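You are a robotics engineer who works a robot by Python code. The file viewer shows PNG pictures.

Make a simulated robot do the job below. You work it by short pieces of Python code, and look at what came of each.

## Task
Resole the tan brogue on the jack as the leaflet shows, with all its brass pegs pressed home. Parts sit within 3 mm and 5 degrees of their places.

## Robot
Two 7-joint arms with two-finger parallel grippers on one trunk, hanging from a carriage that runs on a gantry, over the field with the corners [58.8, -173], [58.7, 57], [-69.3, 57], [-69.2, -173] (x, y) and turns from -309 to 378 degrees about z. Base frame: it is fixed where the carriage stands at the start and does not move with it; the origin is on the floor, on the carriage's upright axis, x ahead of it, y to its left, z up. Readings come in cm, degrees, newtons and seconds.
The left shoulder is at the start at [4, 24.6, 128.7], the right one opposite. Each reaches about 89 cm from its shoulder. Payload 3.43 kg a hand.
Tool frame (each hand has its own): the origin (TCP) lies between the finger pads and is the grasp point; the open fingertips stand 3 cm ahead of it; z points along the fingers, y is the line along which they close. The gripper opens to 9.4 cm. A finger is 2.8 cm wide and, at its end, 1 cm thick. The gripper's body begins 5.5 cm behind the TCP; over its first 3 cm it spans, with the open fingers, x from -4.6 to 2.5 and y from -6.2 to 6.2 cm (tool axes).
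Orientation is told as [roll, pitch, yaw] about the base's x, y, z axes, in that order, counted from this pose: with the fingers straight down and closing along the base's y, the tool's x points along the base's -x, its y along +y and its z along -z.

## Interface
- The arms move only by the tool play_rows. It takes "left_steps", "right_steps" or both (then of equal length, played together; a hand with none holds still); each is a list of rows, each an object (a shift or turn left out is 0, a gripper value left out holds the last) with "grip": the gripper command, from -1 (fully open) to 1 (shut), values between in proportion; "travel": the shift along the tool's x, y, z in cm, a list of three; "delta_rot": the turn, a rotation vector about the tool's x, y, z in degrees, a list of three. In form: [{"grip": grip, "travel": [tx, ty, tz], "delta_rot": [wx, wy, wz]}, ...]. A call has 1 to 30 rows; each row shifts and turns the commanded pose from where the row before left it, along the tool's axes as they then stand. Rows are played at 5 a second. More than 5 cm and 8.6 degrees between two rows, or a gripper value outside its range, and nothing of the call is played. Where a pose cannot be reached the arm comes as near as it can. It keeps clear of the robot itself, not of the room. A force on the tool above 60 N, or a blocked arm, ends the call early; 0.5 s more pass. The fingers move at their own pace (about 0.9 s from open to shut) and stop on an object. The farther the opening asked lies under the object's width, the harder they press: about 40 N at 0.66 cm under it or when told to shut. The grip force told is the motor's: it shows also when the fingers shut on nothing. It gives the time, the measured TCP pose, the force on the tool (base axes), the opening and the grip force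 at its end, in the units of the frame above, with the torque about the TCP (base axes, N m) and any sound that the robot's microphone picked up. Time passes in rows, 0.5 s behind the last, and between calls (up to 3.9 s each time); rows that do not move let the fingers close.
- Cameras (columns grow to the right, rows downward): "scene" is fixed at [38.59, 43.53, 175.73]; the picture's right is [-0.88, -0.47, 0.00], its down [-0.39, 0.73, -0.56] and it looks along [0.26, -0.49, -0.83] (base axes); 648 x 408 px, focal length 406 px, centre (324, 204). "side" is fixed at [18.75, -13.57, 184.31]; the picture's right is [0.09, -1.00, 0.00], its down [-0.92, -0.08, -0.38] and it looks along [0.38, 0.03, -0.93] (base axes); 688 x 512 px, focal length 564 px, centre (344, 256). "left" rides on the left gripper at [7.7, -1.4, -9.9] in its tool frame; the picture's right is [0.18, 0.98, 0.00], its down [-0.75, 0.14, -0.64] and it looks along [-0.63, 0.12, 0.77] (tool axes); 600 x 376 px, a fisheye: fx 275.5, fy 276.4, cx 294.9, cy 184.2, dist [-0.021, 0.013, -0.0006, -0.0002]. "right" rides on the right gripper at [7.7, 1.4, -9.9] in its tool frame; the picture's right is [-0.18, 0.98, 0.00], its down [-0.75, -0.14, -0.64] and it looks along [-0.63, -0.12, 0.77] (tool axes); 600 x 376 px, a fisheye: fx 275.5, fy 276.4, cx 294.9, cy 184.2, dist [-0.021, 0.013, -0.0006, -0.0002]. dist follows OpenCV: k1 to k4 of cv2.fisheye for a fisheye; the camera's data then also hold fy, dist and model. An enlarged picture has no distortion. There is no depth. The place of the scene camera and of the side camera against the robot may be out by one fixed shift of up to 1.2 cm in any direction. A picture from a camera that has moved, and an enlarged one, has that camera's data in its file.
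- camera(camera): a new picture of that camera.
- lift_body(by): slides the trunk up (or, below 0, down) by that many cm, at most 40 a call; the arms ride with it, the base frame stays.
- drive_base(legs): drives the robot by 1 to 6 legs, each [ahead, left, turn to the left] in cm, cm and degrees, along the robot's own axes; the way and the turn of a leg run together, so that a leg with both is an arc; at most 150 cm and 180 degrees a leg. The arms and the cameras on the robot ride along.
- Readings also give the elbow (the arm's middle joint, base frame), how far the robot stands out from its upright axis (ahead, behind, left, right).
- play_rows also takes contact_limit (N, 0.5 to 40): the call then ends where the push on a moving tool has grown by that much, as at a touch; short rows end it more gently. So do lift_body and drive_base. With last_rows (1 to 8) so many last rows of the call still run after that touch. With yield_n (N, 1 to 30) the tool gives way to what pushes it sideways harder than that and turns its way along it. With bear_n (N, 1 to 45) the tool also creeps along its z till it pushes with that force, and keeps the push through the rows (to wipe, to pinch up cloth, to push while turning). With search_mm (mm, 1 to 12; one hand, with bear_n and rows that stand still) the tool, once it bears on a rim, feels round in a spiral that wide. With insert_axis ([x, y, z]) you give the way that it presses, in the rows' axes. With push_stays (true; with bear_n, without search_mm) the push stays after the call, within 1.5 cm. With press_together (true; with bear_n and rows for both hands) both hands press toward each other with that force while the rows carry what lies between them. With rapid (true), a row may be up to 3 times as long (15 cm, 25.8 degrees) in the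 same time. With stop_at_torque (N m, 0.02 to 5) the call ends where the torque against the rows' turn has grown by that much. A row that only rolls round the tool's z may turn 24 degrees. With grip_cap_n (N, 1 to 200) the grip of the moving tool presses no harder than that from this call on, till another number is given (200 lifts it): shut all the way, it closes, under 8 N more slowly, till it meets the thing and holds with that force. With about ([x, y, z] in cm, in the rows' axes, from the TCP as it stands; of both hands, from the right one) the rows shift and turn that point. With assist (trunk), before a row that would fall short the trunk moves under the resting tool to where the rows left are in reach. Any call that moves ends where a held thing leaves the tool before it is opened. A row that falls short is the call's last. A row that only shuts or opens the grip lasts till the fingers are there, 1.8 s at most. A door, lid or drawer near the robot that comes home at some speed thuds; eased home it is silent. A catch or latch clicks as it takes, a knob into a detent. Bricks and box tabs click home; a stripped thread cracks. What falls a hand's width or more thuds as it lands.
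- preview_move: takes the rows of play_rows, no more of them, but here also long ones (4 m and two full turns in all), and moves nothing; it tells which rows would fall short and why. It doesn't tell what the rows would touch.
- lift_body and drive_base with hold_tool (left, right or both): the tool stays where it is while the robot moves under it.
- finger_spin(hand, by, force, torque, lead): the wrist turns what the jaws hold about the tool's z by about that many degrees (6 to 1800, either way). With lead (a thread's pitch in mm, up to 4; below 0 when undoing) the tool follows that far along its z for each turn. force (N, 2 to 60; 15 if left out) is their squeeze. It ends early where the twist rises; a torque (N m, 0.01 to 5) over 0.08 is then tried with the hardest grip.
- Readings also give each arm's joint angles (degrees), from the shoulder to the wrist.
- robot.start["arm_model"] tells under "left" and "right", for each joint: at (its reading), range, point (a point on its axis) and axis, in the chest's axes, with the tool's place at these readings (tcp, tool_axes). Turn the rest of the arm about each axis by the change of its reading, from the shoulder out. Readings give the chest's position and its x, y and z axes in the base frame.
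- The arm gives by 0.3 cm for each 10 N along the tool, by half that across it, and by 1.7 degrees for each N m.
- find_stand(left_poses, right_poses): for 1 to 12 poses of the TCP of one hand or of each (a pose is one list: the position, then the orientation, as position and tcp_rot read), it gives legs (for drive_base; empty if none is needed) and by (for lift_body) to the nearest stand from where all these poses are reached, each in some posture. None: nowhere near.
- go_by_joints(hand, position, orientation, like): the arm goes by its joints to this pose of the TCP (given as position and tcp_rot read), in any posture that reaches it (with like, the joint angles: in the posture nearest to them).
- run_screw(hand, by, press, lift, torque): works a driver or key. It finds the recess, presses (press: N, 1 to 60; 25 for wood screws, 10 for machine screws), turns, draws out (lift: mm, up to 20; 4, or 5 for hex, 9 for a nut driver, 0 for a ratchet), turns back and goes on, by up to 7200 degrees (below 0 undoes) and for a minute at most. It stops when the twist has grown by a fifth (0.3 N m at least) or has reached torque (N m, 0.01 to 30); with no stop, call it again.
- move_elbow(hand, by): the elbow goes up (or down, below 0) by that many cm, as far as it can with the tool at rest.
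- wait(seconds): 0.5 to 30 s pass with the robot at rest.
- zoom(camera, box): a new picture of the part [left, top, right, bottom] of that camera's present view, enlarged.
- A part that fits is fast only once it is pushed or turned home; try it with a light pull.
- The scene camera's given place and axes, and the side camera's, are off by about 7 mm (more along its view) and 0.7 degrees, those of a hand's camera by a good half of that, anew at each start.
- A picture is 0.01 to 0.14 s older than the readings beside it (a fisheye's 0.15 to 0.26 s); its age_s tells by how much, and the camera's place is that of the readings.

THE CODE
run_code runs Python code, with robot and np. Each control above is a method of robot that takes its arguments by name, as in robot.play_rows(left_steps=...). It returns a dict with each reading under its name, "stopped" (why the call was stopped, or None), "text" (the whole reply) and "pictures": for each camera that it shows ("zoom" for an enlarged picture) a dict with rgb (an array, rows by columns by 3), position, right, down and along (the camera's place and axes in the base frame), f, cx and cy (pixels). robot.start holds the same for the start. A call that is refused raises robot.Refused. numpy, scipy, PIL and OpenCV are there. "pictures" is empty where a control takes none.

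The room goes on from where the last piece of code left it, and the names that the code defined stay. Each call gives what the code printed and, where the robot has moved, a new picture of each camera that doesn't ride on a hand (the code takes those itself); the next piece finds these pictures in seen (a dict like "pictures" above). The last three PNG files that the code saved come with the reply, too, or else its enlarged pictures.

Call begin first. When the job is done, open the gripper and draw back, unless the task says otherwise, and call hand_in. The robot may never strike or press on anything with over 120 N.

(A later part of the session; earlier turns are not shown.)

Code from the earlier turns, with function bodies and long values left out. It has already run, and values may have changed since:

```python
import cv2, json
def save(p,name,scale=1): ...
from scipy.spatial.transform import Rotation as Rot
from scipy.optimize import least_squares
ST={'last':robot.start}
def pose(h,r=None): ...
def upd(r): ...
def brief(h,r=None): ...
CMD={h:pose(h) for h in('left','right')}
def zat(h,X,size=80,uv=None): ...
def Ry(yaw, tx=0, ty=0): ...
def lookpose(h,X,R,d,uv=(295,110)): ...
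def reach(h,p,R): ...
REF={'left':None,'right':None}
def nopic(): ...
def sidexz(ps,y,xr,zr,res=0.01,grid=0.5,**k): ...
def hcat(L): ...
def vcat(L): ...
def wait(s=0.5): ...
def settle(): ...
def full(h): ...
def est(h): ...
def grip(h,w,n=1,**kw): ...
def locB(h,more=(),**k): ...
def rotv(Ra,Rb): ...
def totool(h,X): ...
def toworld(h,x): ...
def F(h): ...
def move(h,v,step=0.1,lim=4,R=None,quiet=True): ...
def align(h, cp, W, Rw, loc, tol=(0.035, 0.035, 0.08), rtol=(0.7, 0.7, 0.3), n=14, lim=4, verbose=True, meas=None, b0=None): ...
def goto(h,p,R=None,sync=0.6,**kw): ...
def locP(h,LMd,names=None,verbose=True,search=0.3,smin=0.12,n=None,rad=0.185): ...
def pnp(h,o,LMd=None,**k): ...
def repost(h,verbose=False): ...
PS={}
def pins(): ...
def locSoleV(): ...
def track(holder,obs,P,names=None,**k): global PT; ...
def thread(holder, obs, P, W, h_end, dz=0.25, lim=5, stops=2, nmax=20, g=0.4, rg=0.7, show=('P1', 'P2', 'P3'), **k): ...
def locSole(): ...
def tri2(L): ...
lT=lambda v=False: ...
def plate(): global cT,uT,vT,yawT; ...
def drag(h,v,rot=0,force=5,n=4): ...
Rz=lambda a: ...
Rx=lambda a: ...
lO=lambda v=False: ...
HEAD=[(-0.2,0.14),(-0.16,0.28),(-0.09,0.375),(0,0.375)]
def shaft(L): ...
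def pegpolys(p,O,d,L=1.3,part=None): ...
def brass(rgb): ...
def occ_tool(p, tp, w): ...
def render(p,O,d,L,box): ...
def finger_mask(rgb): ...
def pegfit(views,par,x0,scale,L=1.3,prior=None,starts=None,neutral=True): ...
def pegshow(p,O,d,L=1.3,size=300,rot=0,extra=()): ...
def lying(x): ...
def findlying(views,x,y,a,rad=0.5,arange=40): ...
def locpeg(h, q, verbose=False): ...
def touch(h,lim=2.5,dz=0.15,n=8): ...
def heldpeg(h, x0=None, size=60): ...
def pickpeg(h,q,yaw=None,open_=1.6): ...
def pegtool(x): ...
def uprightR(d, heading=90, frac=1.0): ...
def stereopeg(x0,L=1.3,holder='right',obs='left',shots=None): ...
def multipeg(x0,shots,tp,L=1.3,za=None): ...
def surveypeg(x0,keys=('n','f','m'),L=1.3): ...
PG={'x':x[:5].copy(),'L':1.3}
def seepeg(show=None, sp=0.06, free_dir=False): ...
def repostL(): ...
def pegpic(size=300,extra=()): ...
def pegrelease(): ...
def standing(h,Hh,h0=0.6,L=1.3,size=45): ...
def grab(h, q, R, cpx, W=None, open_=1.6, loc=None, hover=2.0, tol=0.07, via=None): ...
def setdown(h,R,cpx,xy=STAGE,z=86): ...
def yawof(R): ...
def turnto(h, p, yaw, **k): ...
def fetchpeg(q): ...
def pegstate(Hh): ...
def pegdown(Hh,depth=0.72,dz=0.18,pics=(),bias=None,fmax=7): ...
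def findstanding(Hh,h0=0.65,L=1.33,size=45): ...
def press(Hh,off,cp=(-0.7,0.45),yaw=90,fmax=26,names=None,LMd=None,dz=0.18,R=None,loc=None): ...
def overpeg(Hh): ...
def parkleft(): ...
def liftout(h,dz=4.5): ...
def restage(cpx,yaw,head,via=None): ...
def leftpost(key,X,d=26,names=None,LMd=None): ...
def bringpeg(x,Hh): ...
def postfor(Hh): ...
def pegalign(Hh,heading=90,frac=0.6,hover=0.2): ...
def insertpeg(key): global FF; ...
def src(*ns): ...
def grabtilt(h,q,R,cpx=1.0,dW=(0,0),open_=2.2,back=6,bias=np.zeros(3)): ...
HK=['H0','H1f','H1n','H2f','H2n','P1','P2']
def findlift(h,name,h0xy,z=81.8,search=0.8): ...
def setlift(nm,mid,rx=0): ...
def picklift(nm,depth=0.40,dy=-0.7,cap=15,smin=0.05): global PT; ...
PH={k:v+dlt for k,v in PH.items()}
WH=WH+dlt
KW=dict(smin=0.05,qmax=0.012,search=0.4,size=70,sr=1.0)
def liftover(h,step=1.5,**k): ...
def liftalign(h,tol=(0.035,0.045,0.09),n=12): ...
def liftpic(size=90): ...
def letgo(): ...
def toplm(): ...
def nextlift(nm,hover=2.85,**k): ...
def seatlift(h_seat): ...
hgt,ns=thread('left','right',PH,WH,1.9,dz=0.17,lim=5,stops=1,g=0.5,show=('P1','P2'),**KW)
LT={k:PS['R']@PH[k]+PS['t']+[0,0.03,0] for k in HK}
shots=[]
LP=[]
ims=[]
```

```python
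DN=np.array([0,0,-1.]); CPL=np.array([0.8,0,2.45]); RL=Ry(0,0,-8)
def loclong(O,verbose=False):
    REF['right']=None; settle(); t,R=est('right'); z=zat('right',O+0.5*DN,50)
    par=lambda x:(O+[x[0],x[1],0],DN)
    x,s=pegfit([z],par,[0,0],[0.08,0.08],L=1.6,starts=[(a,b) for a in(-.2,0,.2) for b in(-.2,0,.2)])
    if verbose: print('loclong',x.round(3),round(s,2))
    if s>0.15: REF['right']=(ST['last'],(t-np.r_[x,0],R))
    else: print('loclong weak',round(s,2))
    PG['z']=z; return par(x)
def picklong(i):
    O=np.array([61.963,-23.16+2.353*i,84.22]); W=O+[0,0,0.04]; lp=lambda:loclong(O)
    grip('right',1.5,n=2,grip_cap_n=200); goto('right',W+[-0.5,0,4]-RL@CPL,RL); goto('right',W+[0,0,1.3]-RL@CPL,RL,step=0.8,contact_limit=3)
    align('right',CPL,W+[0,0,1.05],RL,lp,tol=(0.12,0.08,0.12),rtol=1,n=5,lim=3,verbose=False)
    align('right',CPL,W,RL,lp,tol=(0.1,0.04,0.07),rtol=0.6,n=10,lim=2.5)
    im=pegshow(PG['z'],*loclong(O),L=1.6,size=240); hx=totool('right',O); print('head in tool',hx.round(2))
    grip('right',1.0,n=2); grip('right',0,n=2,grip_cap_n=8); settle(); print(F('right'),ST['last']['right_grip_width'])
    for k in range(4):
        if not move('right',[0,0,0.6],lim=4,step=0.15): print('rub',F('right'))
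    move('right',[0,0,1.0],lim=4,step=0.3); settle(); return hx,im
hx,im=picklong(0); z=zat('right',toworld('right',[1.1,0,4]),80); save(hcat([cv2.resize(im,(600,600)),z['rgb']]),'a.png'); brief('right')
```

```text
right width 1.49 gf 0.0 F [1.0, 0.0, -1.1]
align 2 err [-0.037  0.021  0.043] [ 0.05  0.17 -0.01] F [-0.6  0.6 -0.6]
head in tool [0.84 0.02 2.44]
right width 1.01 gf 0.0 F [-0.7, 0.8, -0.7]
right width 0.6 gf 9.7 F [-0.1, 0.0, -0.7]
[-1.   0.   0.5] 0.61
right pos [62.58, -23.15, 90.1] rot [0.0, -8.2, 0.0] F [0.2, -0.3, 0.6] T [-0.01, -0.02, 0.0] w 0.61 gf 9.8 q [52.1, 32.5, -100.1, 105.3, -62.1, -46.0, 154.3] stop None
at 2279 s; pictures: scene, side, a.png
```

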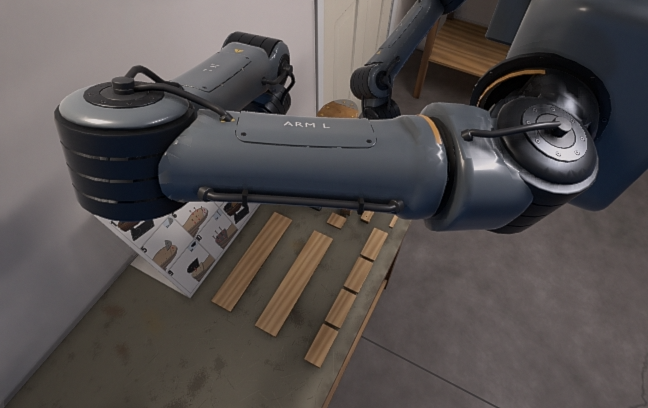

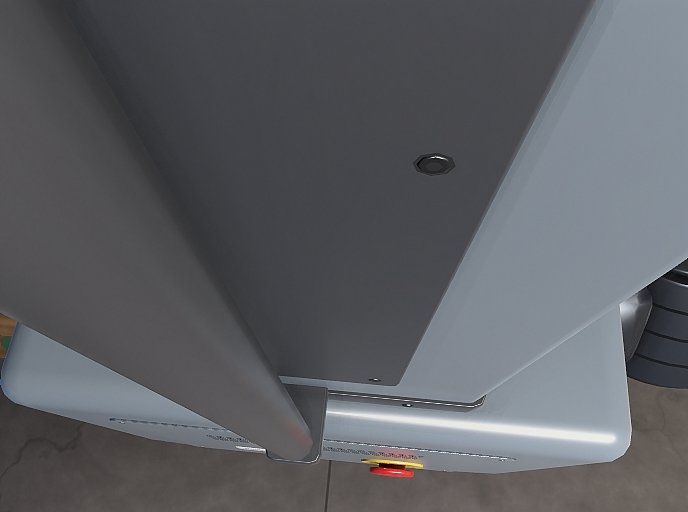

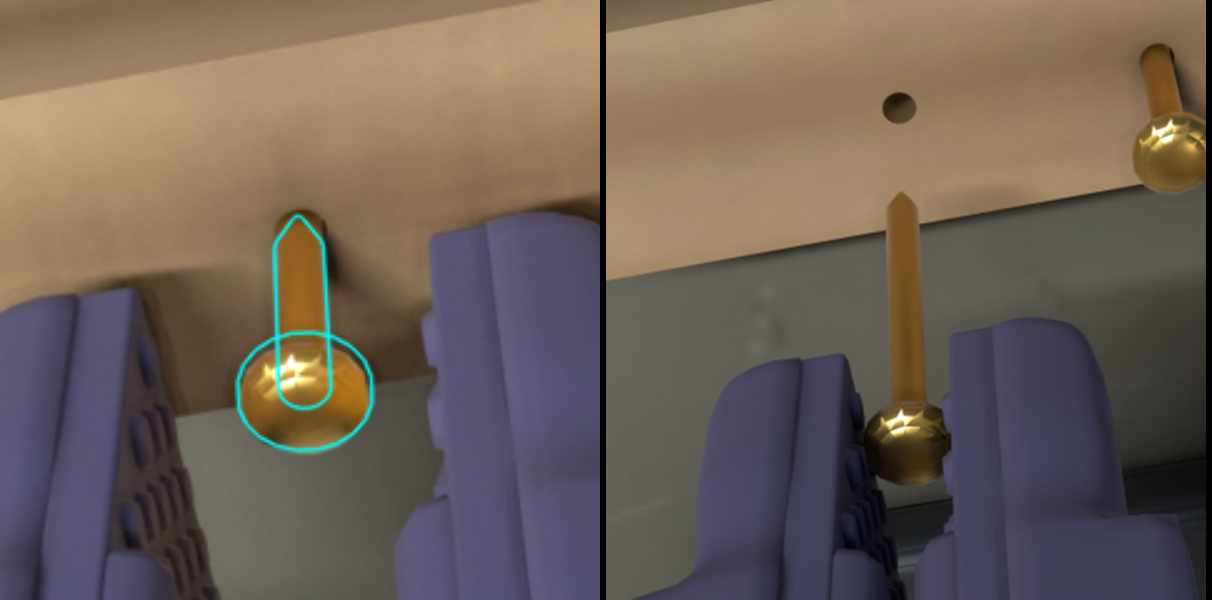

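```python
FH=list(HK)
def lpL(): return locP('left',LT,FH,verbose=False,smin=0.05)
def lpR(): return locP('right',LT,FH,verbose=False,smin=0.05)
RLo=Ry(270,0,-28); PLo=lookpose('left',np.array([73.3,-12.5,99.5]),RLo,27,(295,135)); print(PLo)
def fitlong(x0,freeL=False,both=True):
    # x: head in tool (x,z), a, b, y ; both cameras are placed by the heel's holes
    settle(); oR=lpR(); oL=lpL() if both else {}; t,R=est('right'); L=PG['L']
    def par(x): O,d=pegtool(x[:5]); return t+R@O,R@d
    O,d=par(x0); vs=[zat('right',O+d*L*0.6,70)]+([zat('left',O+d*L*0.55,56)] if both else [])
    pri=lambda x:0.003*((x[4]/0.04)**2+((x[1]-x0[1])/0.1)**2)
    st=[np.array(x0)+[0,0,a,b,0] for a in(-6,-3,0,3,6) for b in(-6,-3,0,3,6)]
    best=None
    for L_ in (np.arange(L-0.3,L+0.31,0.1) if freeL else [L]):
        x,s=pegfit(vs,par,x0,[0.06,0.06,2,2,0.03],L=L_,prior=pri,starts=st)
        if freeL: print('L',round(L_,2),x.round(2),round(s,3))
        if best is None or s>best[1]: best=(x,s,L_)
    x,s,L=best; O,d=par(x); print('peg in tool',x.round(2),'L',round(L,2),'score',round(s,2),'dir',d.round(3),'marks',len(oR),len(oL))
    return x,s,L,hcat([pegshow(v,O,d,L,size=450,rot=r) for v,r in zip(vs,(0,2))])
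RI=Ry(90,0,-8)
def carrylong(Hh):
    goto('right',CMD['right'][0]+[-2,0,7],step=1.5); goto('right',[61,-24,104],Ry(45,0,-8),step=2); goto('right',[66,-22,108],RI,step=2)
    goto('right',np.r_[Hh[:2],98.06+3.5+1.6]-RI@CPL,RI,step=1.5)
goto('left',PLo,RLo)
PG['L']=3.4; x0=np.array([hx[0],hx[2],82,0,0.])
carrylong(LT['H2f']); x,s,L,im=fitlong(x0,True); save(im,'a.png'); save(full('left'),'b.png')
```

```text
[ 72.137  -1.733 108.539]
L 3.1 [ 0.85  2.6  81.96 -0.66  0.03] 0.513
L 3.2 [ 0.89  2.54 83.84 -0.43  0.03] 0.53
L 3.3 [ 0.9   2.53 84.22 -0.5   0.03] 0.544
L 3.4 [ 0.91  2.49 84.23 -0.52  0.03] 0.544
L 3.5 [ 0.92  2.47 84.56 -0.37  0.03] 0.525
L 3.6 [ 0.93  2.47 85.39 -0.08  0.03] 0.503
L 3.7 [ 0.93  2.47 85.58 -0.    0.02] 0.479
peg in tool [ 0.91  2.49 84.23 -0.52  0.03] L 3.4 score 0.54 dir [ 0.011  0.04  -0.999] marks 6 7
at 2291 s; pictures: scene, side, a.png, b.png
```

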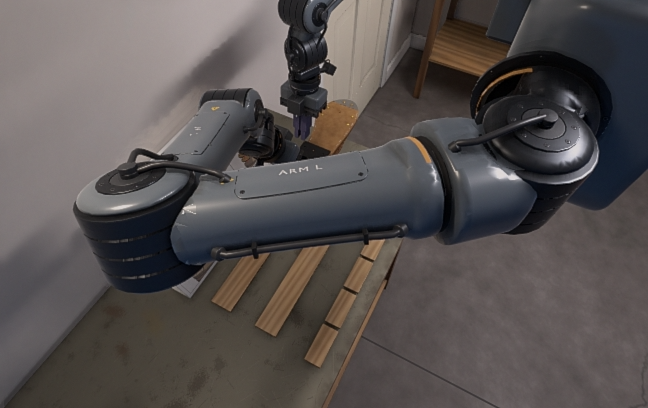

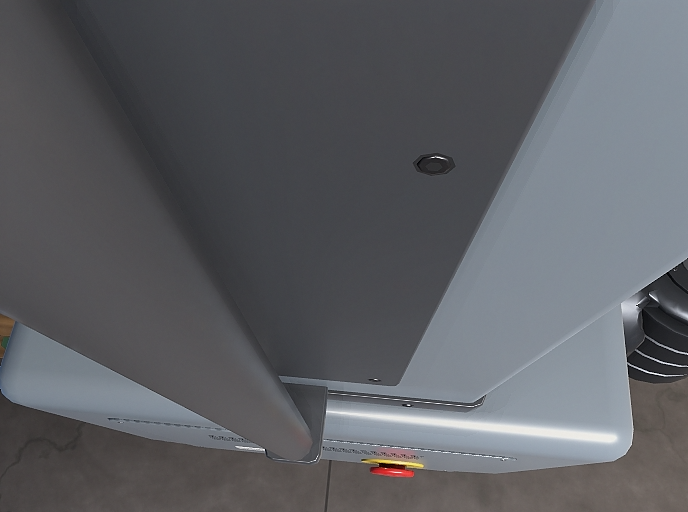

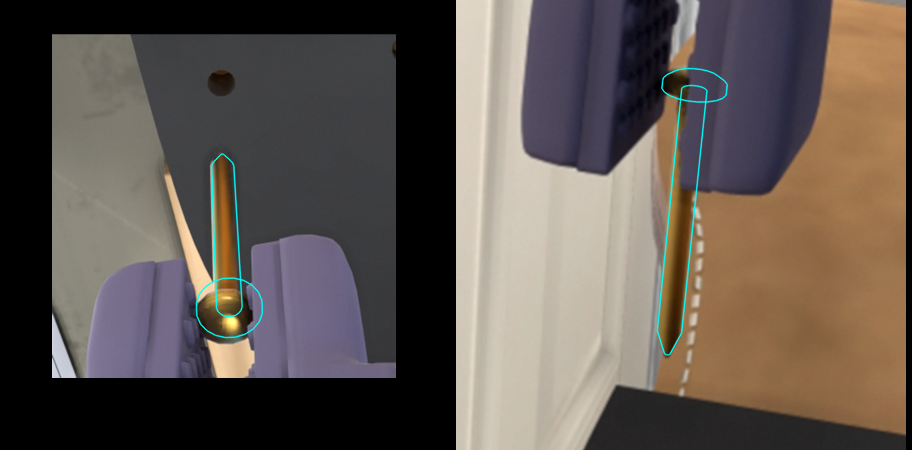

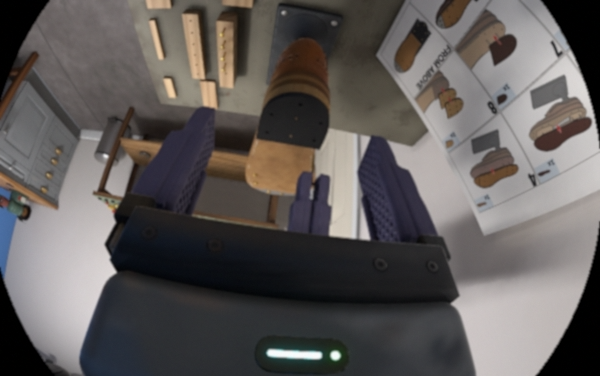

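```python
def setlong(x,L,hx):
    O,d=pegtool(x); tip=O+L*d; Oh=np.array([0.5*(O[0]+hx[0])-0.02,0.5*O[1],0.5*(O[2]+hx[2])]); d=(tip-Oh); L=np.linalg.norm(d); d/=L
    v=RI@d; ax=np.cross(v,DN); Rv=Rot.from_rotvec(ax/max(np.linalg.norm(ax),1e-9)*np.arcsin(np.linalg.norm(ax))).as_matrix()@RI
    PG.update(tip=tip,Oh=Oh,dl=d,Rv=Rv,Lv=L); print('tip',tip.round(2),'turn',rotv(Rv,RI).round(1))
def longpic(size=360):
    t,R=est('right'); O=t+R@PG['Oh']; d=R@PG['dl']; lpL()
    return hcat([pegshow(zat(h,O+d*2,sz),O,d,PG['Lv'],size=size,rot=r,extra=[PG['H']]) for h,sz,r in(('right',80,0),('left',56,2))])
def insertlong(key,depth=2.0):
    global FH
    Hh=LT[key]; PG['H']=Hh; cp=PG['tip']; Rv=PG['Rv']; FH=[k for k in FH if k!=key]
    goto('right',Hh+[0,0,0.9]-Rv@cp,Rv,step=0.6,contact_limit=3)
    align('right',cp,Hh+[0,0,0.55],Rv,lpR,tol=0.12,rtol=1,n=3,lim=2.5,verbose=False)
    e,er=align('right',cp,Hh+[0,0,0.18],Rv,lpR,tol=(0.045,0.045,0.07),rtol=0.8,n=14,lim=2.5); ims=[longpic()]
    if np.abs(e[:2]).max()>0.08: return 0,ims
    log=[]; ns=0
    for i in range(24):
        settle(); lpR(); X=toworld('right',cp); f=F('right'); dep=Hh[2]-X[2]; e=np.r_[(Hh-X)[:2],0]; log.append('%.2f(%.2f,%.2f)F%.0f'%(dep,-e[0],-e[1],f[2]))
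        if dep>depth-0.05 or f[2]>4.5 or ns>=2: break
        d=0.2 if dep<0.6 else 0.3
        if dep<0.05 and np.abs(e).max()>0.08: d=0.0
        ns+=not move('right',0.6*e+[0,0,-d],lim=3.5,step=0.1)
    print('down',' '.join(log)); ims.append(longpic()); return dep,ims
setlong(x,L,hx); dep,ims=insertlong('H2f'); print(dep); save(vcat(ims),'a.png')
```

```text
tip [1.25 0.   5.87] turn [-1.3  0.2  0. ]
align 4 err [0.002 0.045 0.007] [ 0.26  0.23 -0.27] F [ 0.2 -0.6  0.9]
down -0.17(-0.00,-0.04)F1 0.02(0.09,-0.00)F0 0.03(-0.06,0.07)F-0 0.13(-0.01,-0.02)F0 0.43(0.04,0.01)F1 0.66(-0.05,-0.04)F-0 0.92(0.01,0.02)F-0 1.13(-0.01,0.09)F1 1.29(0.17,0.01)F5
1.285923282178132
at 2315 s; pictures: scene, side, a.png
```

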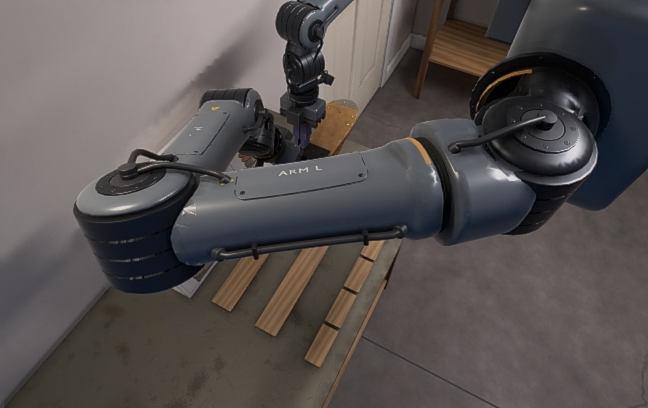

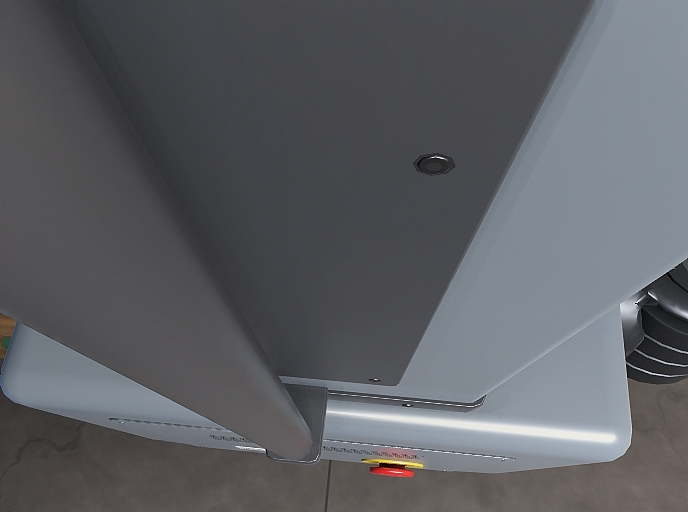

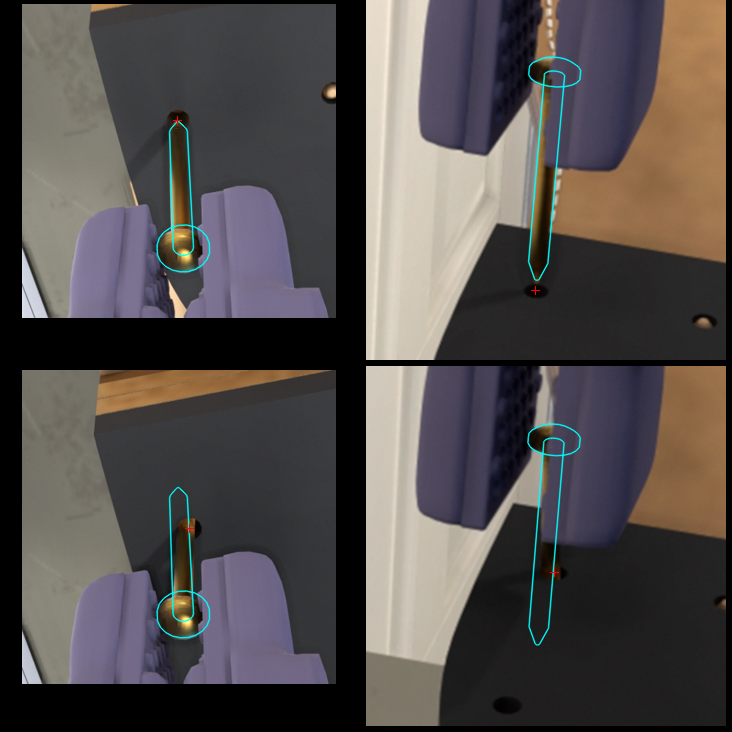

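```python
def deeper(depth=2.1,n=10):
    Hh=PG['H']; cp=PG['tip']; log=[]; hi=0
    for i in range(n):
        settle(); lpR(); X=toworld('right',cp); f=F('right'); dep=Hh[2]-X[2]; e=np.r_[(Hh-X)[:2],0]; log.append('%.2f(%.2f,%.2f)F%.0f'%(dep,-e[0],-e[1],f[2]))
        cen=np.abs(e).max()<0.1; hi=hi+1 if (f[2]>4 and cen) else hi
        if (dep>depth-0.1 and cen) or hi>=2: break
        move('right',0.6*e+[0,0,-min(0.3,max(0,depth-dep))*cen*(f[2]<4)],lim=3.5,step=0.1)
    print('deeper',' '.join(log)); return dep
def standlong(h0=0.8):
    Hh=PG['H']; settle(); lpR(); lpL(); zl=zat('left',Hh+[0,0,0.6],45); zr=zat('right',Hh+[0,0,0.6],70)
    def par(x): O=Hh+x[:3]; d=Hh-[0,0,1.0]-O; return O,d/np.linalg.norm(d)
    best=None
    for h in np.arange(0.2,2.3,0.2):
        x,s=pegfit([zl,zr],par,[0,0,h],[0.06,0.06,0.08],L=h+0.12,prior=lambda x:0.003*((x[:2]/0.15)**2).sum()+0.003*((x[2]-h)/0.15)**2)
        if best is None or s>best[1]: best=(x,s,h)
    x,s,h=best; print('head offset',x.round(2),'score',round(s,2)); return x,hcat([pegshow(p,*par(x),L=h+0.12,size=300,rot=r) for p,r in((zl,2),(zr,0))])
def releaselong():
    grip('right',1.6,n=2); wait(0.6); goto('right',CMD['right'][0]+[0,0,2.5],step=0.6); grip('right',4,n=2)
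deeper(); releaselong(); off,im=standlong(); save(im,'a.png')
```

```text
deeper 1.29(0.17,0.01)F5 1.30(-0.02,-0.01)F3 1.67(-0.00,-0.00)F4 1.89(-0.03,-0.14)F4 1.89(-0.03,-0.15)F4 1.90(-0.03,-0.08)F3 2.03(0.03,0.10)F6
right width 1.65 gf 0.2 F [-0.3, -0.6, -0.8]
right width 4.05 gf 0.0 F [-0.4, 0.5, 0.5]
head offset [0.02 0.02 1.51] score 0.64
at 2330 s; pictures: scene, side, a.png
```

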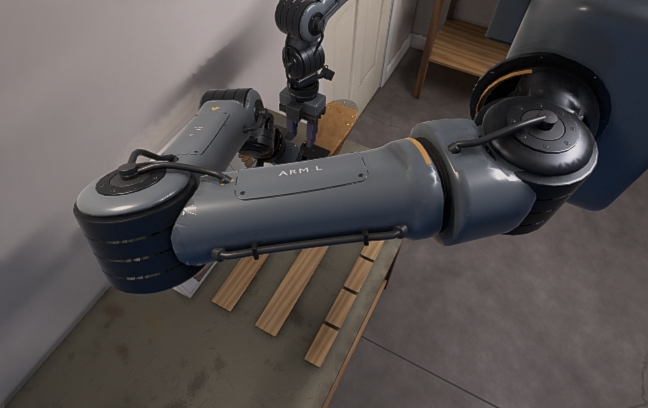

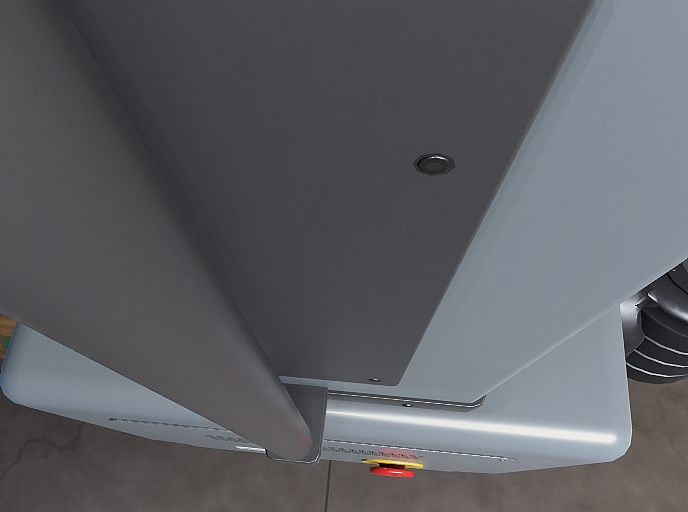

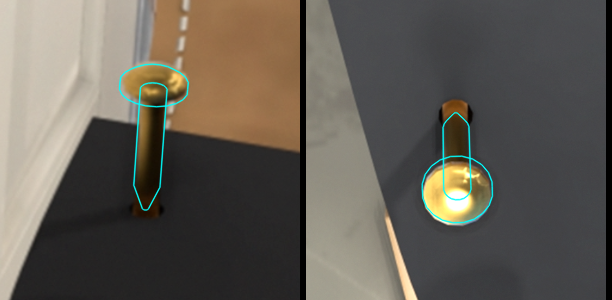

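```python
def longstate(Hh):
    lpL(); z=zat('left',Hh,45); return sidexz(z,Hh[1],(Hh[0]-1.1,Hh[0]+1.1),(Hh[2]-0.6,Hh[2]+1.2),0.006,0.5,gain=1.8)
r=press(LT['H2f'],off,loc=lpR,fmax=30); print(r); save(longstate(LT['H2f']),'a.png')
```

```text
right width 0.0 gf 18.9 F [-0.4, -0.1, 0.2]
  >> ['heard: snap']
press (height:N) 1.85:0 1.75:3 1.74:6 1.69:6 1.59:10 1.52:14 1.29:11 1.09:11 0.86:11 0.73:11 0.49:10 0.33:10 0.16:12 0.13:15 0.07:19 0.06:22 0.04:26 xy [0.09 0.04] F [-3.  -2.9 25.9] snap True
(True, np.float64(0.04373358421871387))
at 2368 s; pictures: scene, side, a.png
```

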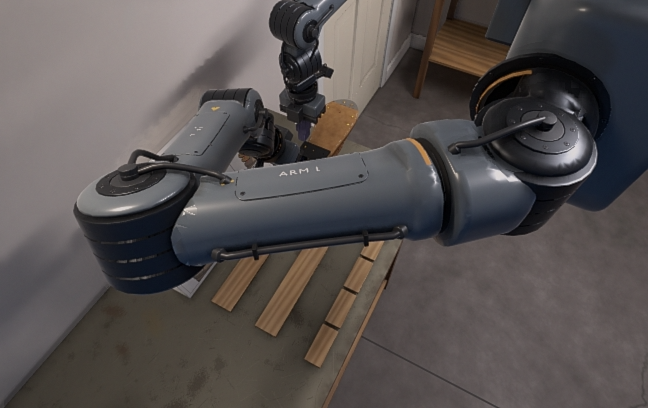

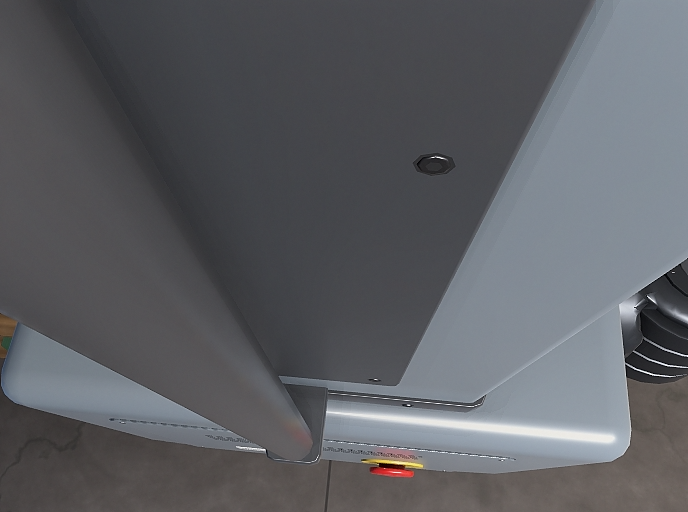

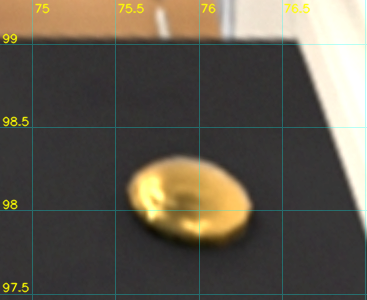

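```python
def fetchlong(i,key):
    goto('right',CMD['right'][0]+[0,0,3]); goto('right',[64,-22,108],RI); goto('right',[60,-23,102],Ry(45,0,-8)); goto('right',[60,-23.16+2.353*i,93],Ry(5,0,-8))
    hx,im0=picklong(i)
    if ST['last']['right_grip_width']<0.4: print('empty'); return None,im0
    carrylong(LT[key]); x,s,L,im=fitlong(np.array([hx[0],hx[2],82,0,0.])); setlong(x,L,hx); return s,im
s,im=fetchlong(1,'H2n'); save(im,'a.png')
```

```text
right width 1.51 gf 0.1 F [0.7, 0.4, -0.1]
align 5 err [-0.097  0.016  0.046] [-0.02 -0.03  0.13] F [ 0.1 -0.5  0.1]
head in tool [0.89 0.02 2.43]
right width 0.99 gf 0.1 F [1.1, 0.2, 0.0]
right width 0.61 gf 8.8 F [-0.4, -0.4, -0.5]
[-0.2 -0.8 -0.3] 0.61
Traceback (most recent call last):
  File "code156", line 5, in fetchlong
    carrylong(LT[key]); x,s,L,im=fitlong(np.array([hx[0],hx[2],82,0,0.])); setlong(x,L,hx); return s,im
    ~~~~~~~~~^^^^^^^^^
  File "code152", line 21, in carrylong
    goto('right',CMD['right'][0]+[-2,0,7],step=1.5); goto('right',[61,-24,104],Ry(45,0,-8),step=2); goto('right',[66,-22,108],RI,step=2)
                                                     ~~~~^^^^^^^^^^^^^^^^^^^^^^^^^^^^^^^^^^^^^^^^^
  File "code52", line 4, in goto
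    r=_goto0(h,p,R,**kw)
  File "code26", line 8, in goto
    if not ok: raise Short(t)
               ^^^^^^^^^^^^^^
Short: right hand would fall short: row 2 (row 2: the arm would meet the robot's body; short by 2.5 cm and 16.0 degrees; another posture of the arm reaches the last pose; with assist the robot looks for a place from which the rows are in reach)
at 2402 s; pictures: scene, side, 5287_zoom.png, 5290_zoom.png, 5291_zoom.png
```

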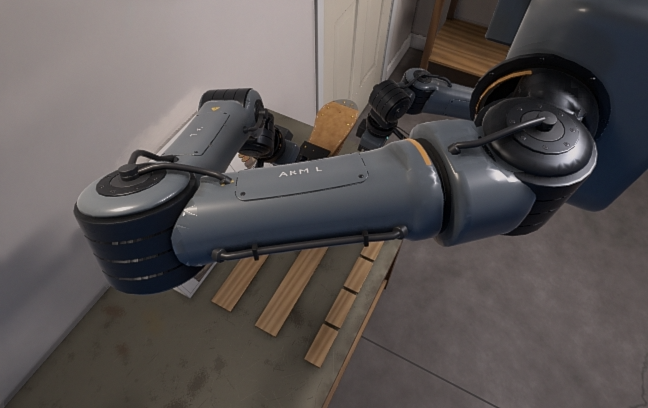

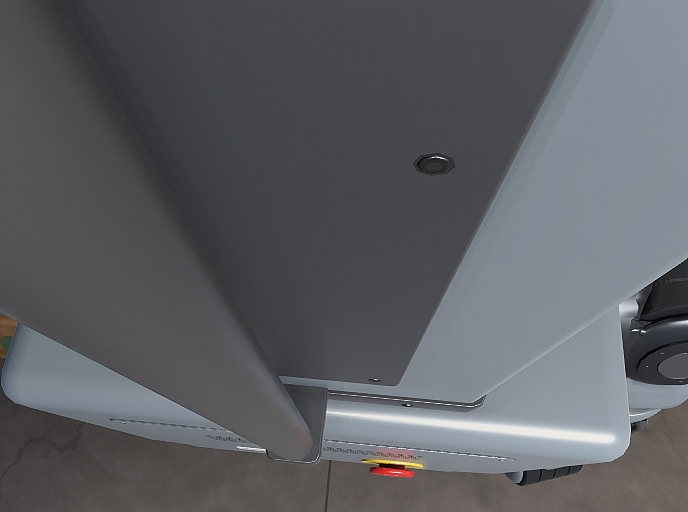

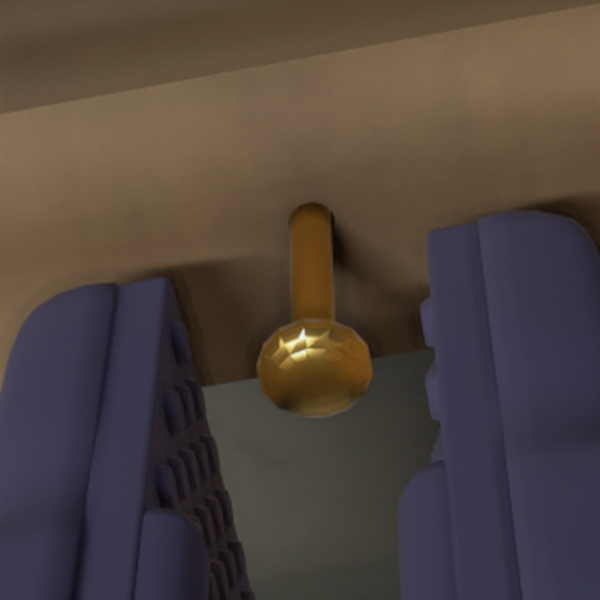

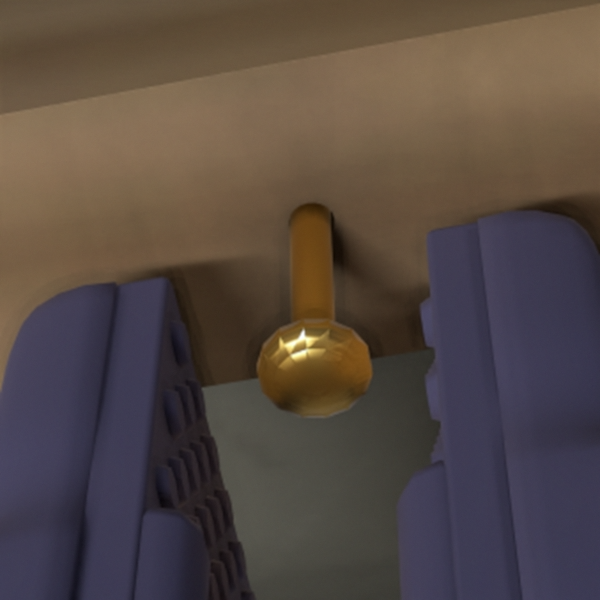

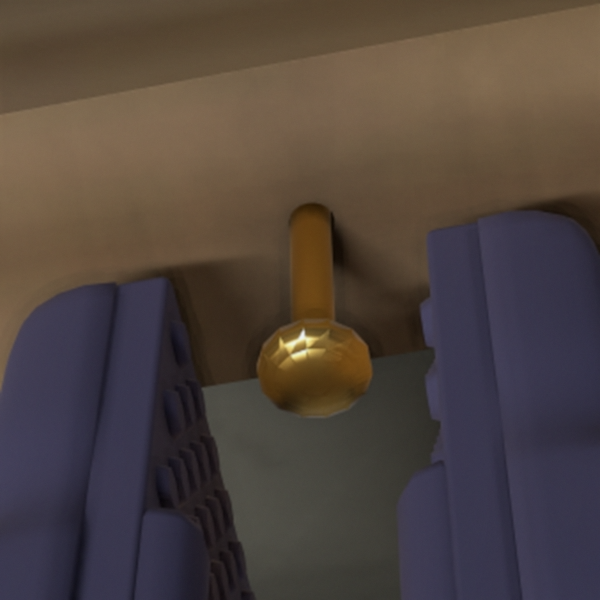

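```python
brief('right'); print({k:v for k,v in ST['last'].items() if 'elbow' in k or 'chest p' in k})
p=CMD['right'][0]
for tp,R in ((p,Ry(20,0,-8)),(p+[0,0,-3],Ry(30,0,-8)),(p+[0,-4,0],Ry(30,0,-8)),(p+[0,-4,-3],Ry(45,0,0)),(p+[0,0,-4],Ry(0,0,-8))):
    print(tp.round(1),reach('right',tp,R))
nopic()
```

```text
right pos [60.49, -20.89, 97.12] rot [0.1, -8.0, 0.0] F [0.1, 0.3, 0.1] T [0.02, 0.0, 0.0] w 0.61 gf 9.2 q [-17.2, 2.5, -17.6, 119.6, -47.1, -97.0, 63.8] stop None
{'left_elbow': [61.6, 34.81, 143.39], 'right_elbow': [27.75, -36.16, 111.41], 'chest position': [30.77, -11.03, 144.75]}
[ 60.5 -20.9  97.2] (True, 'every row is in reach')
[ 60.5 -20.9  94.2] (True, 'every row is in reach')
[ 60.5 -24.9  97.2] (True, 'every row is in reach')
[ 60.5 -24.9  94.2] (True, 'every row is in reach')
[ 60.5 -20.9  93.2] (True, 'every row is in reach')
at 2402 s; pictures: scene, side, none.png
```

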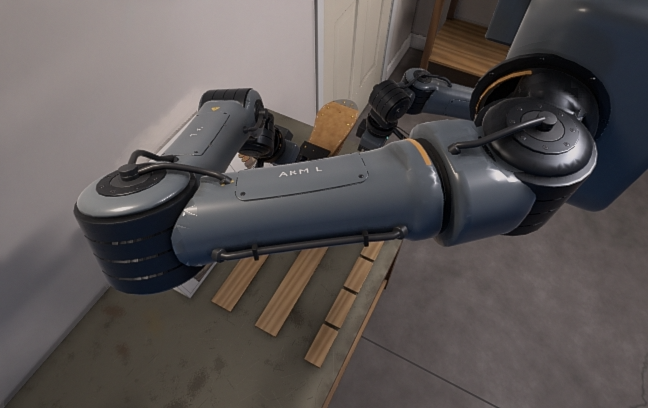

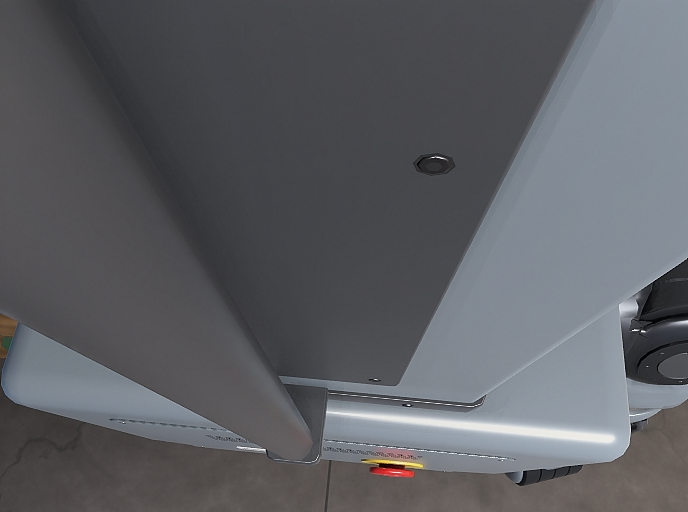

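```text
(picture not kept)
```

```python
print(reach('right',[59.5,-25,96],Ry(45,0,-4)))
goto('right',[59.5,-25,96],Ry(45,0,-4),step=1.5); brief('right'); print(ST['last']['right_elbow'])
r=upd(robot.move_elbow(hand='right',by=20)); print(r['text'][:300]); brief('right'); print(ST['last']['right_elbow'])
settle(); save(zat('right',toworld('right',[1.1,0,4]),80),'a.png')
```

```text
(True, 'every row is in reach')
right pos [59.39, -24.97, 95.98] rot [-0.3, -3.8, 45.2] F [1.1, 1.2, -0.3] T [-0.06, 0.02, -0.01] w 0.61 gf 8.3 q [-21.8, -10.6, 0.2, 119.8, -55.1, -98.7, 5.0] stop None
[25.4, -29.45, 112.52]
time_s: 2406.9
left_position: [72.22, -1.79, 108.5]
left_tcp_rot: [-0.3, -27.8, -89.8]
left_wrist_force: [0.5, -1.0, 0.2]
left_torque: [0.0, -0.02, 0.01]
left_grip_width: 8.64
left_grasp_force: 0.0
left_joint angles: [90.8, 42.8, -115.3, 114.0, -41.1, 1.4, 67.5]
left_elbow: [61.6, 34.81, 143.39]
rig
right pos [59.35, -24.99, 96.0] rot [-0.3, -4.1, 45.1] F [1.2, 0.6, 0.1] T [0.02, -0.01, 0.01] w 0.61 gf 9.1 q [2.2, 25.8, -58.8, 117.1, 82.6, -103.6, -65.5] stop None
[37.99, -47.98, 113.02]
at 2408 s; pictures: scene, side, a.png
```

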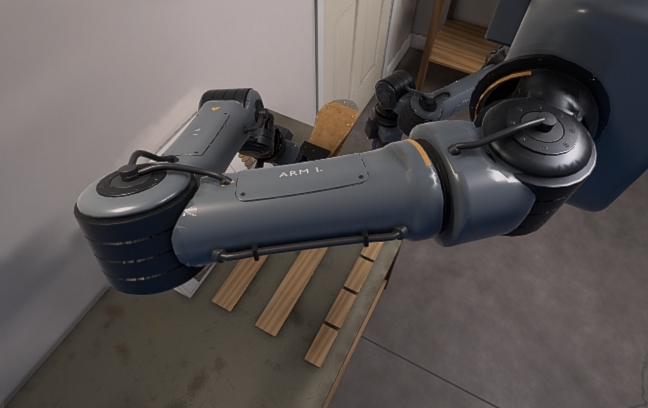

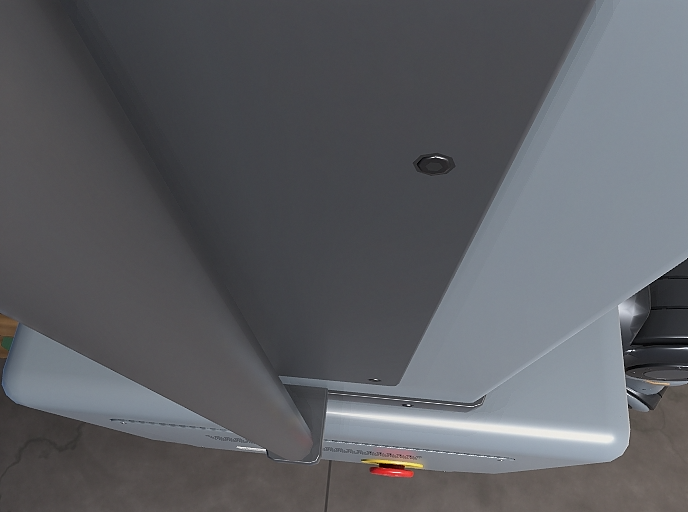

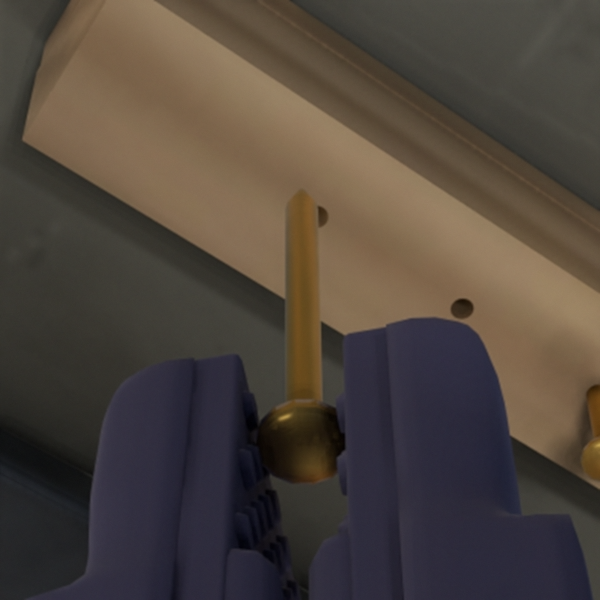

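```python
print(r['text'][-600:])
for h in('right',):
    m=robot.start['arm_model'][h]; print(m if not isinstance(m,dict) else {k:(v if k!='joints' else [j['range'] for j in v]) for k,v in m.items()})
for tp,R in (([61,-24,104],Ry(45,0,-8)),([62,-24,104],Ry(70,0,-8)),([66,-22,108],RI)):
    print(tp,reach('right',np.array(tp,float),R))
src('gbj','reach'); nopic()
```

```text
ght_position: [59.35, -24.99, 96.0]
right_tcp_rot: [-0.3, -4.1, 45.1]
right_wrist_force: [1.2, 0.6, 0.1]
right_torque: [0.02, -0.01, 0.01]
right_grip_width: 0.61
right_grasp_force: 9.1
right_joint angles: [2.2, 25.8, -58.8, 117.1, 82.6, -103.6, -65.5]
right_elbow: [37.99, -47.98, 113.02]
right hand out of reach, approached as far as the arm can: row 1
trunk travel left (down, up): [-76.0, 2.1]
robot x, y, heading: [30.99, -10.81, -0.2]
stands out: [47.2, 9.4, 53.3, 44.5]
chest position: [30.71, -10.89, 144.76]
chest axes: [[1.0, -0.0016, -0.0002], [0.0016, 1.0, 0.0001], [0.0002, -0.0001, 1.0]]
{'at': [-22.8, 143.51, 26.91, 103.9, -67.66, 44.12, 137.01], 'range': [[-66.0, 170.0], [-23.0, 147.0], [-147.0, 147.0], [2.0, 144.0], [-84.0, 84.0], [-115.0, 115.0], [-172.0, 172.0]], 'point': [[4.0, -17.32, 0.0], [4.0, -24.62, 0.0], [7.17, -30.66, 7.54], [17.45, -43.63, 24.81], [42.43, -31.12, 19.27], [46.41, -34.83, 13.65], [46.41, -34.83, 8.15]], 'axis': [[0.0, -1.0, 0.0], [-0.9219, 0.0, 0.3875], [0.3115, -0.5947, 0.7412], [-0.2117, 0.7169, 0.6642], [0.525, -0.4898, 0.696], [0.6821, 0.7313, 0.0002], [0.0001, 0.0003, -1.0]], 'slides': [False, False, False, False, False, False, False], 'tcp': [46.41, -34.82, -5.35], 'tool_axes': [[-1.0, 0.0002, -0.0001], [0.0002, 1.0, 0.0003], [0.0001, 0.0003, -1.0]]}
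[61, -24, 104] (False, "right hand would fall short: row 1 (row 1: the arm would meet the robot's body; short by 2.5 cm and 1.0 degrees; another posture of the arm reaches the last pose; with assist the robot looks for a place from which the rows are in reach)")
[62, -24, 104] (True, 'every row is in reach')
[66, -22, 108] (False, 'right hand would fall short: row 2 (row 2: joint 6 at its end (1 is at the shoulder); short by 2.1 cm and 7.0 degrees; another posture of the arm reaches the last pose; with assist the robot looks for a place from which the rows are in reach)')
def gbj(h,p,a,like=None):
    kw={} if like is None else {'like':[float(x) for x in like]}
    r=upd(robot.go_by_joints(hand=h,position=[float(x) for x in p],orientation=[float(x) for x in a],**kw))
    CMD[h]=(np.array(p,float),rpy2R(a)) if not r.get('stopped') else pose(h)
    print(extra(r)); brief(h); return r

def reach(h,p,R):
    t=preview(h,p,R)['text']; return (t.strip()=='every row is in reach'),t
at 2408 s; pictures: scene, side, none.png
```

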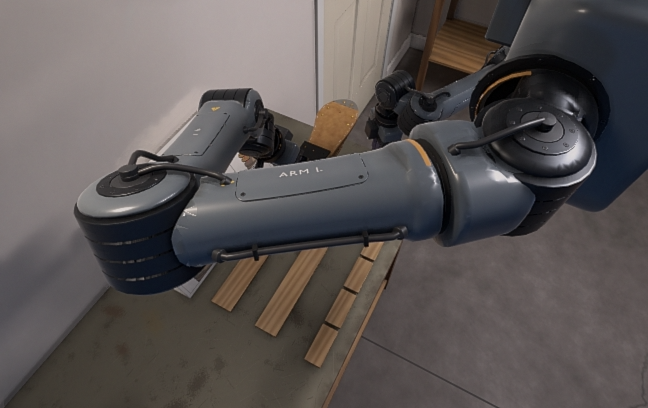

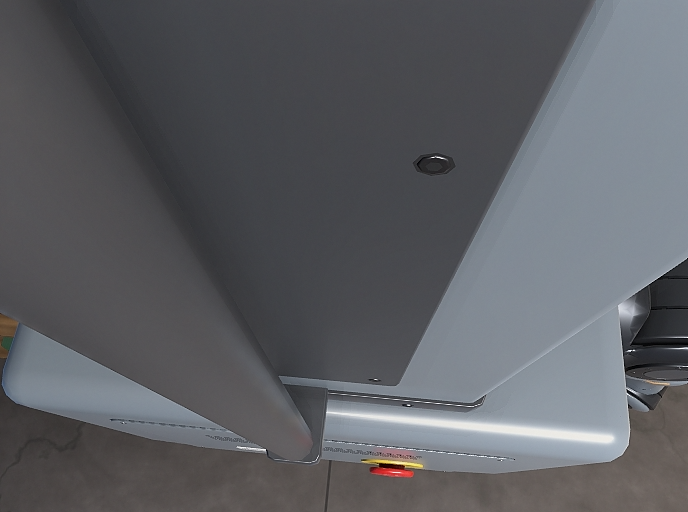

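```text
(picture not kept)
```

```python
def FK(h,q,pts=False):
    m=robot.start['arm_model'][h]; R=np.eye(3); t=np.zeros(3); P=[]
    for i in range(7):
        a=np.array(m['axis'][i]); p=np.array(m['point'][i]); P.append(R@p+t); Ri=Rot.from_rotvec(a/np.linalg.norm(a)*np.radians(q[i]-m['at'][i])).as_matrix(); t=R@(p-Ri@p)+t; R=R@Ri
    c=np.array(ST['last']['chest position']); A=np.array(ST['last']['chest axes']).T
    out=(c+A@(R@np.array(m['tcp'])+t),A@R@np.array(m['tool_axes']).T)
    return out+(np.array(P)@A.T+c,) if pts else out
def IK(h,p,R,like):
    rg=np.array(robot.start['arm_model'][h]['range'])
    def f(q): a,B=FK(h,q); return np.r_[a-p,rotv(B,R)*0.5,(q-like)*0.003]
    s=least_squares(f,np.clip(like,rg[:,0]+1,rg[:,1]-1),bounds=(rg[:,0],rg[:,1])); return s.x,np.abs(s.fun[:6]).max()
q0=np.array(ST['last']['right_joint angles']); print(FK('right',q0)[0].round(1))
def swing(q0,q1):
    for s in np.linspace(0,1,9):
        p,R,P=FK('right',q0+s*(q1-q0),True); print('  ',p.round(1),'z-axis',R[:,2].round(2),'tip',(p+R@[1.25,0,5.9]).round(1),'elbow',P[3].round(0))
for tp,yaw in (([57,-27,104],70),([57,-27,104],110)):
    q1,e=IK('right',np.array(tp,float),Ry(yaw),np.array([52,40,-100,110,-50,-46,154-yaw])); print(tp,yaw,q1.round(0),round(e,2)); swing(q0,q1)
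nopic()
```

```text
[ 59.4 -24.9  96.1]
[57, -27, 104] 70 [  70.   40. -101.  133.  -83.  -28.  112.] 0.0
   [ 59.4 -24.9  96.1] z-axis [ 0.05  0.05 -1.  ] tip [ 58.8 -25.5  90.1] elbow [ 37. -48. 113.]
   [ 66.7 -22.5 100.3] z-axis [ 0.32 -0.02 -0.95] tip [ 67.8 -23.5  94.4] elbow [ 42. -49. 114.]
   [ 71.5 -17.8 105.1] z-axis [ 0.56  0.05 -0.83] tip [ 74.2 -18.5  99.7] elbow [ 46. -50. 116.]
   [ 72.8 -12.  109. ] z-axis [ 0.68  0.23 -0.7 ] tip [ 76.4 -11.7 104.2] elbow [ 50. -50. 118.]
   [ 70.5  -7.3 110.7] z-axis [ 0.64  0.43 -0.63] tip [ 74.2  -5.7 106.2] elbow [ 53. -51. 121.]
   [ 66.1  -5.7 109.7] z-axis [ 0.49  0.56 -0.67] tip [ 68.9  -3.3 104.9] elbow [ 56. -52. 124.]
   [ 61.4  -8.6 106.8] z-axis [ 0.28  0.54 -0.79] tip [ 63.   -6.4 101.4] elbow [ 58. -53. 127.]
   [ 58.1 -16.1 104.2] z-axis [ 0.11  0.34 -0.93] tip [ 58.5 -15.2  98.2] elbow [ 60. -54. 131.]
   [ 57. -27. 104.] z-axis [-0.  0. -1.] tip [ 56.6 -28.2  98.1] elbow [ 61. -55. 135.]
[57, -27, 104] 110 [  70.   40. -101.  133.  -83.  -28.   72.] 0.0
   [ 59.4 -24.9  96.1] z-axis [ 0.05  0.05 -1.  ] tip [ 58.8 -25.5  90.1] elbow [ 37. -48. 113.]
   [ 66.7 -22.5 100.3] z-axis [ 0.32 -0.02 -0.95] tip [ 67.8 -23.6  94.5] elbow [ 42. -49. 114.]
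   [ 71.5 -17.8 105.1] z-axis [ 0.56  0.05 -0.83] tip [ 74.4 -18.6  99.8] elbow [ 46. -50. 116.]
   [ 72.8 -12.  109. ] z-axis [ 0.68  0.23 -0.7 ] tip [ 76.6 -11.8 104.4] elbow [ 50. -50. 118.]
   [ 70.5  -7.3 110.7] z-axis [ 0.64  0.43 -0.63] tip [ 74.5  -5.9 106.4] elbow [ 53. -51. 121.]
   [ 66.1  -5.7 109.7] z-axis [ 0.49  0.56 -0.67] tip [ 69.4  -3.4 105.2] elbow [ 56. -52. 124.]
   [ 61.4  -8.6 106.8] z-axis [ 0.28  0.54 -0.79] tip [ 63.6  -6.4 101.7] elbow [ 58. -53. 127.]
   [ 58.1 -16.1 104.2] z-axis [ 0.11  0.34 -0.93] tip [ 59.3 -15.2  98.3] elbow [ 60. -54. 131.]
   [ 57. -27. 104.] z-axis [-0.  0. -1.] tip [ 57.4 -28.2  98.1] elbow [ 61. -55. 135.]
at 2408 s; pictures: none.png
```

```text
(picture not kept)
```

```python
q1,e=IK('right',np.array([59,-27,101.]),Ry(60),np.array([60,36,-103,118,-60,-42,100]));print(q1.round(0),e)
rg=np.array(robot.start['arm_model']['right']['range']); WP=[q0]
for s,tp in ((0.17,[60,-27,98.5]),(0.34,[61,-27,100]),(0.5,[61,-26,101]),(0.66,[60.5,-25,101]),(0.83,[60,-25,101]),(1,[59,-27,101])):
    ql=q0+s*(q1-q0)
    r_=least_squares(lambda q:np.r_[FK('right',q)[0]-tp,(q-ql)*np.array([1,1,1,1,3,3,3])*0.01],ql,bounds=(rg[:,0]+3,rg[:,1]-6)); WP.append(r_.x)
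for a,b in zip(WP[:-1],WP[1:]):
    print(b.round(0))
    for s in (0.5,1):
        p,R,P=FK('right',a+s*(b-a),True); print('    ',p.round(1),'z',R[:,2].round(2),'tip',(p+R@[1.25,0,5.9]).round(1),'cam',(p+R@[9,1.4,-9]).round(0),'elbow',P[3].round(0))
nopic()
```

```text
[  68.   40. -103.  126.  -77.  -29.  114.] 0.0007164642475743221
[  5.  39. -69. 127.  55. -92. -35.]
     [ 60.1 -26.5  97.3] z [ 0.17 -0.05 -0.98] tip [ 60.3 -27.7  91.4] cam [ 52. -32. 105.] elbow [ 38. -51. 115.]
     [ 60.  -27.   98.5] z [ 0.28 -0.08 -0.96] tip [ 60.9 -28.5  92.7] cam [ 51. -33. 106.] elbow [ 38. -55. 117.]
[ 15.  51. -79. 132.  28. -80.  -4.]
     [ 61.2 -27.1  99.5] z [ 0.4  -0.08 -0.91] tip [ 62.9 -28.6  93.9] cam [ 52. -33. 106.] elbow [ 40. -57. 119.]
     [ 61. -27. 100.] z [ 0.47 -0.02 -0.88] tip [ 63.2 -28.2  94.5] cam [ 52. -34. 105.] elbow [ 41. -60. 122.]
[ 28.  59. -87. 134.   2. -68.  25.]
     [ 61.6 -26.1 100.8] z [ 0.52  0.06 -0.85] tip [ 64.2 -26.9  95.4] cam [ 52. -34. 105.] elbow [ 43. -61. 124.]
     [ 61. -26. 101.] z [ 0.51  0.14 -0.85] tip [ 63.6 -26.3  95.6] cam [ 52. -34. 105.] elbow [ 44. -63. 127.]
[ 43.  60. -94. 134. -24. -55.  53.]
     [ 61.1 -24.8 101.2] z [ 0.48  0.23 -0.85] tip [ 63.5 -24.6  95.7] cam [ 53. -34. 105.] elbow [ 46. -63. 128.]
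     [ 60.5 -25.  101. ] z [ 0.41  0.27 -0.87] tip [ 62.5 -24.5  95.3] cam [ 53. -34. 105.] elbow [ 48. -63. 130.]
[ 59.  53. -99. 131. -51. -42.  84.]
     [ 60.2 -24.  100.9] z [ 0.31  0.3  -0.9 ] tip [ 61.6 -23.3  95.1] cam [ 53. -34. 105.] elbow [ 51. -62. 131.]
     [ 60. -25. 101.] z [ 0.21  0.25 -0.94] tip [ 60.7 -24.6  95. ] cam [ 53. -34. 107.] elbow [ 54. -61. 132.]
[  68.   40. -103.  126.  -77.  -29.  114.]
     [ 59.  -25.3 100.5] z [ 0.08  0.16 -0.98] tip [ 59.  -25.4  94.5] cam [ 53. -34. 108.] elbow [ 57. -58. 133.]
     [ 59. -27. 101.] z [ 0.  0. -1.] tip [ 58.4 -28.1  95.1] cam [ 53. -34. 110.] elbow [ 60. -55. 134.]
at 2408 s; pictures: none.png
```

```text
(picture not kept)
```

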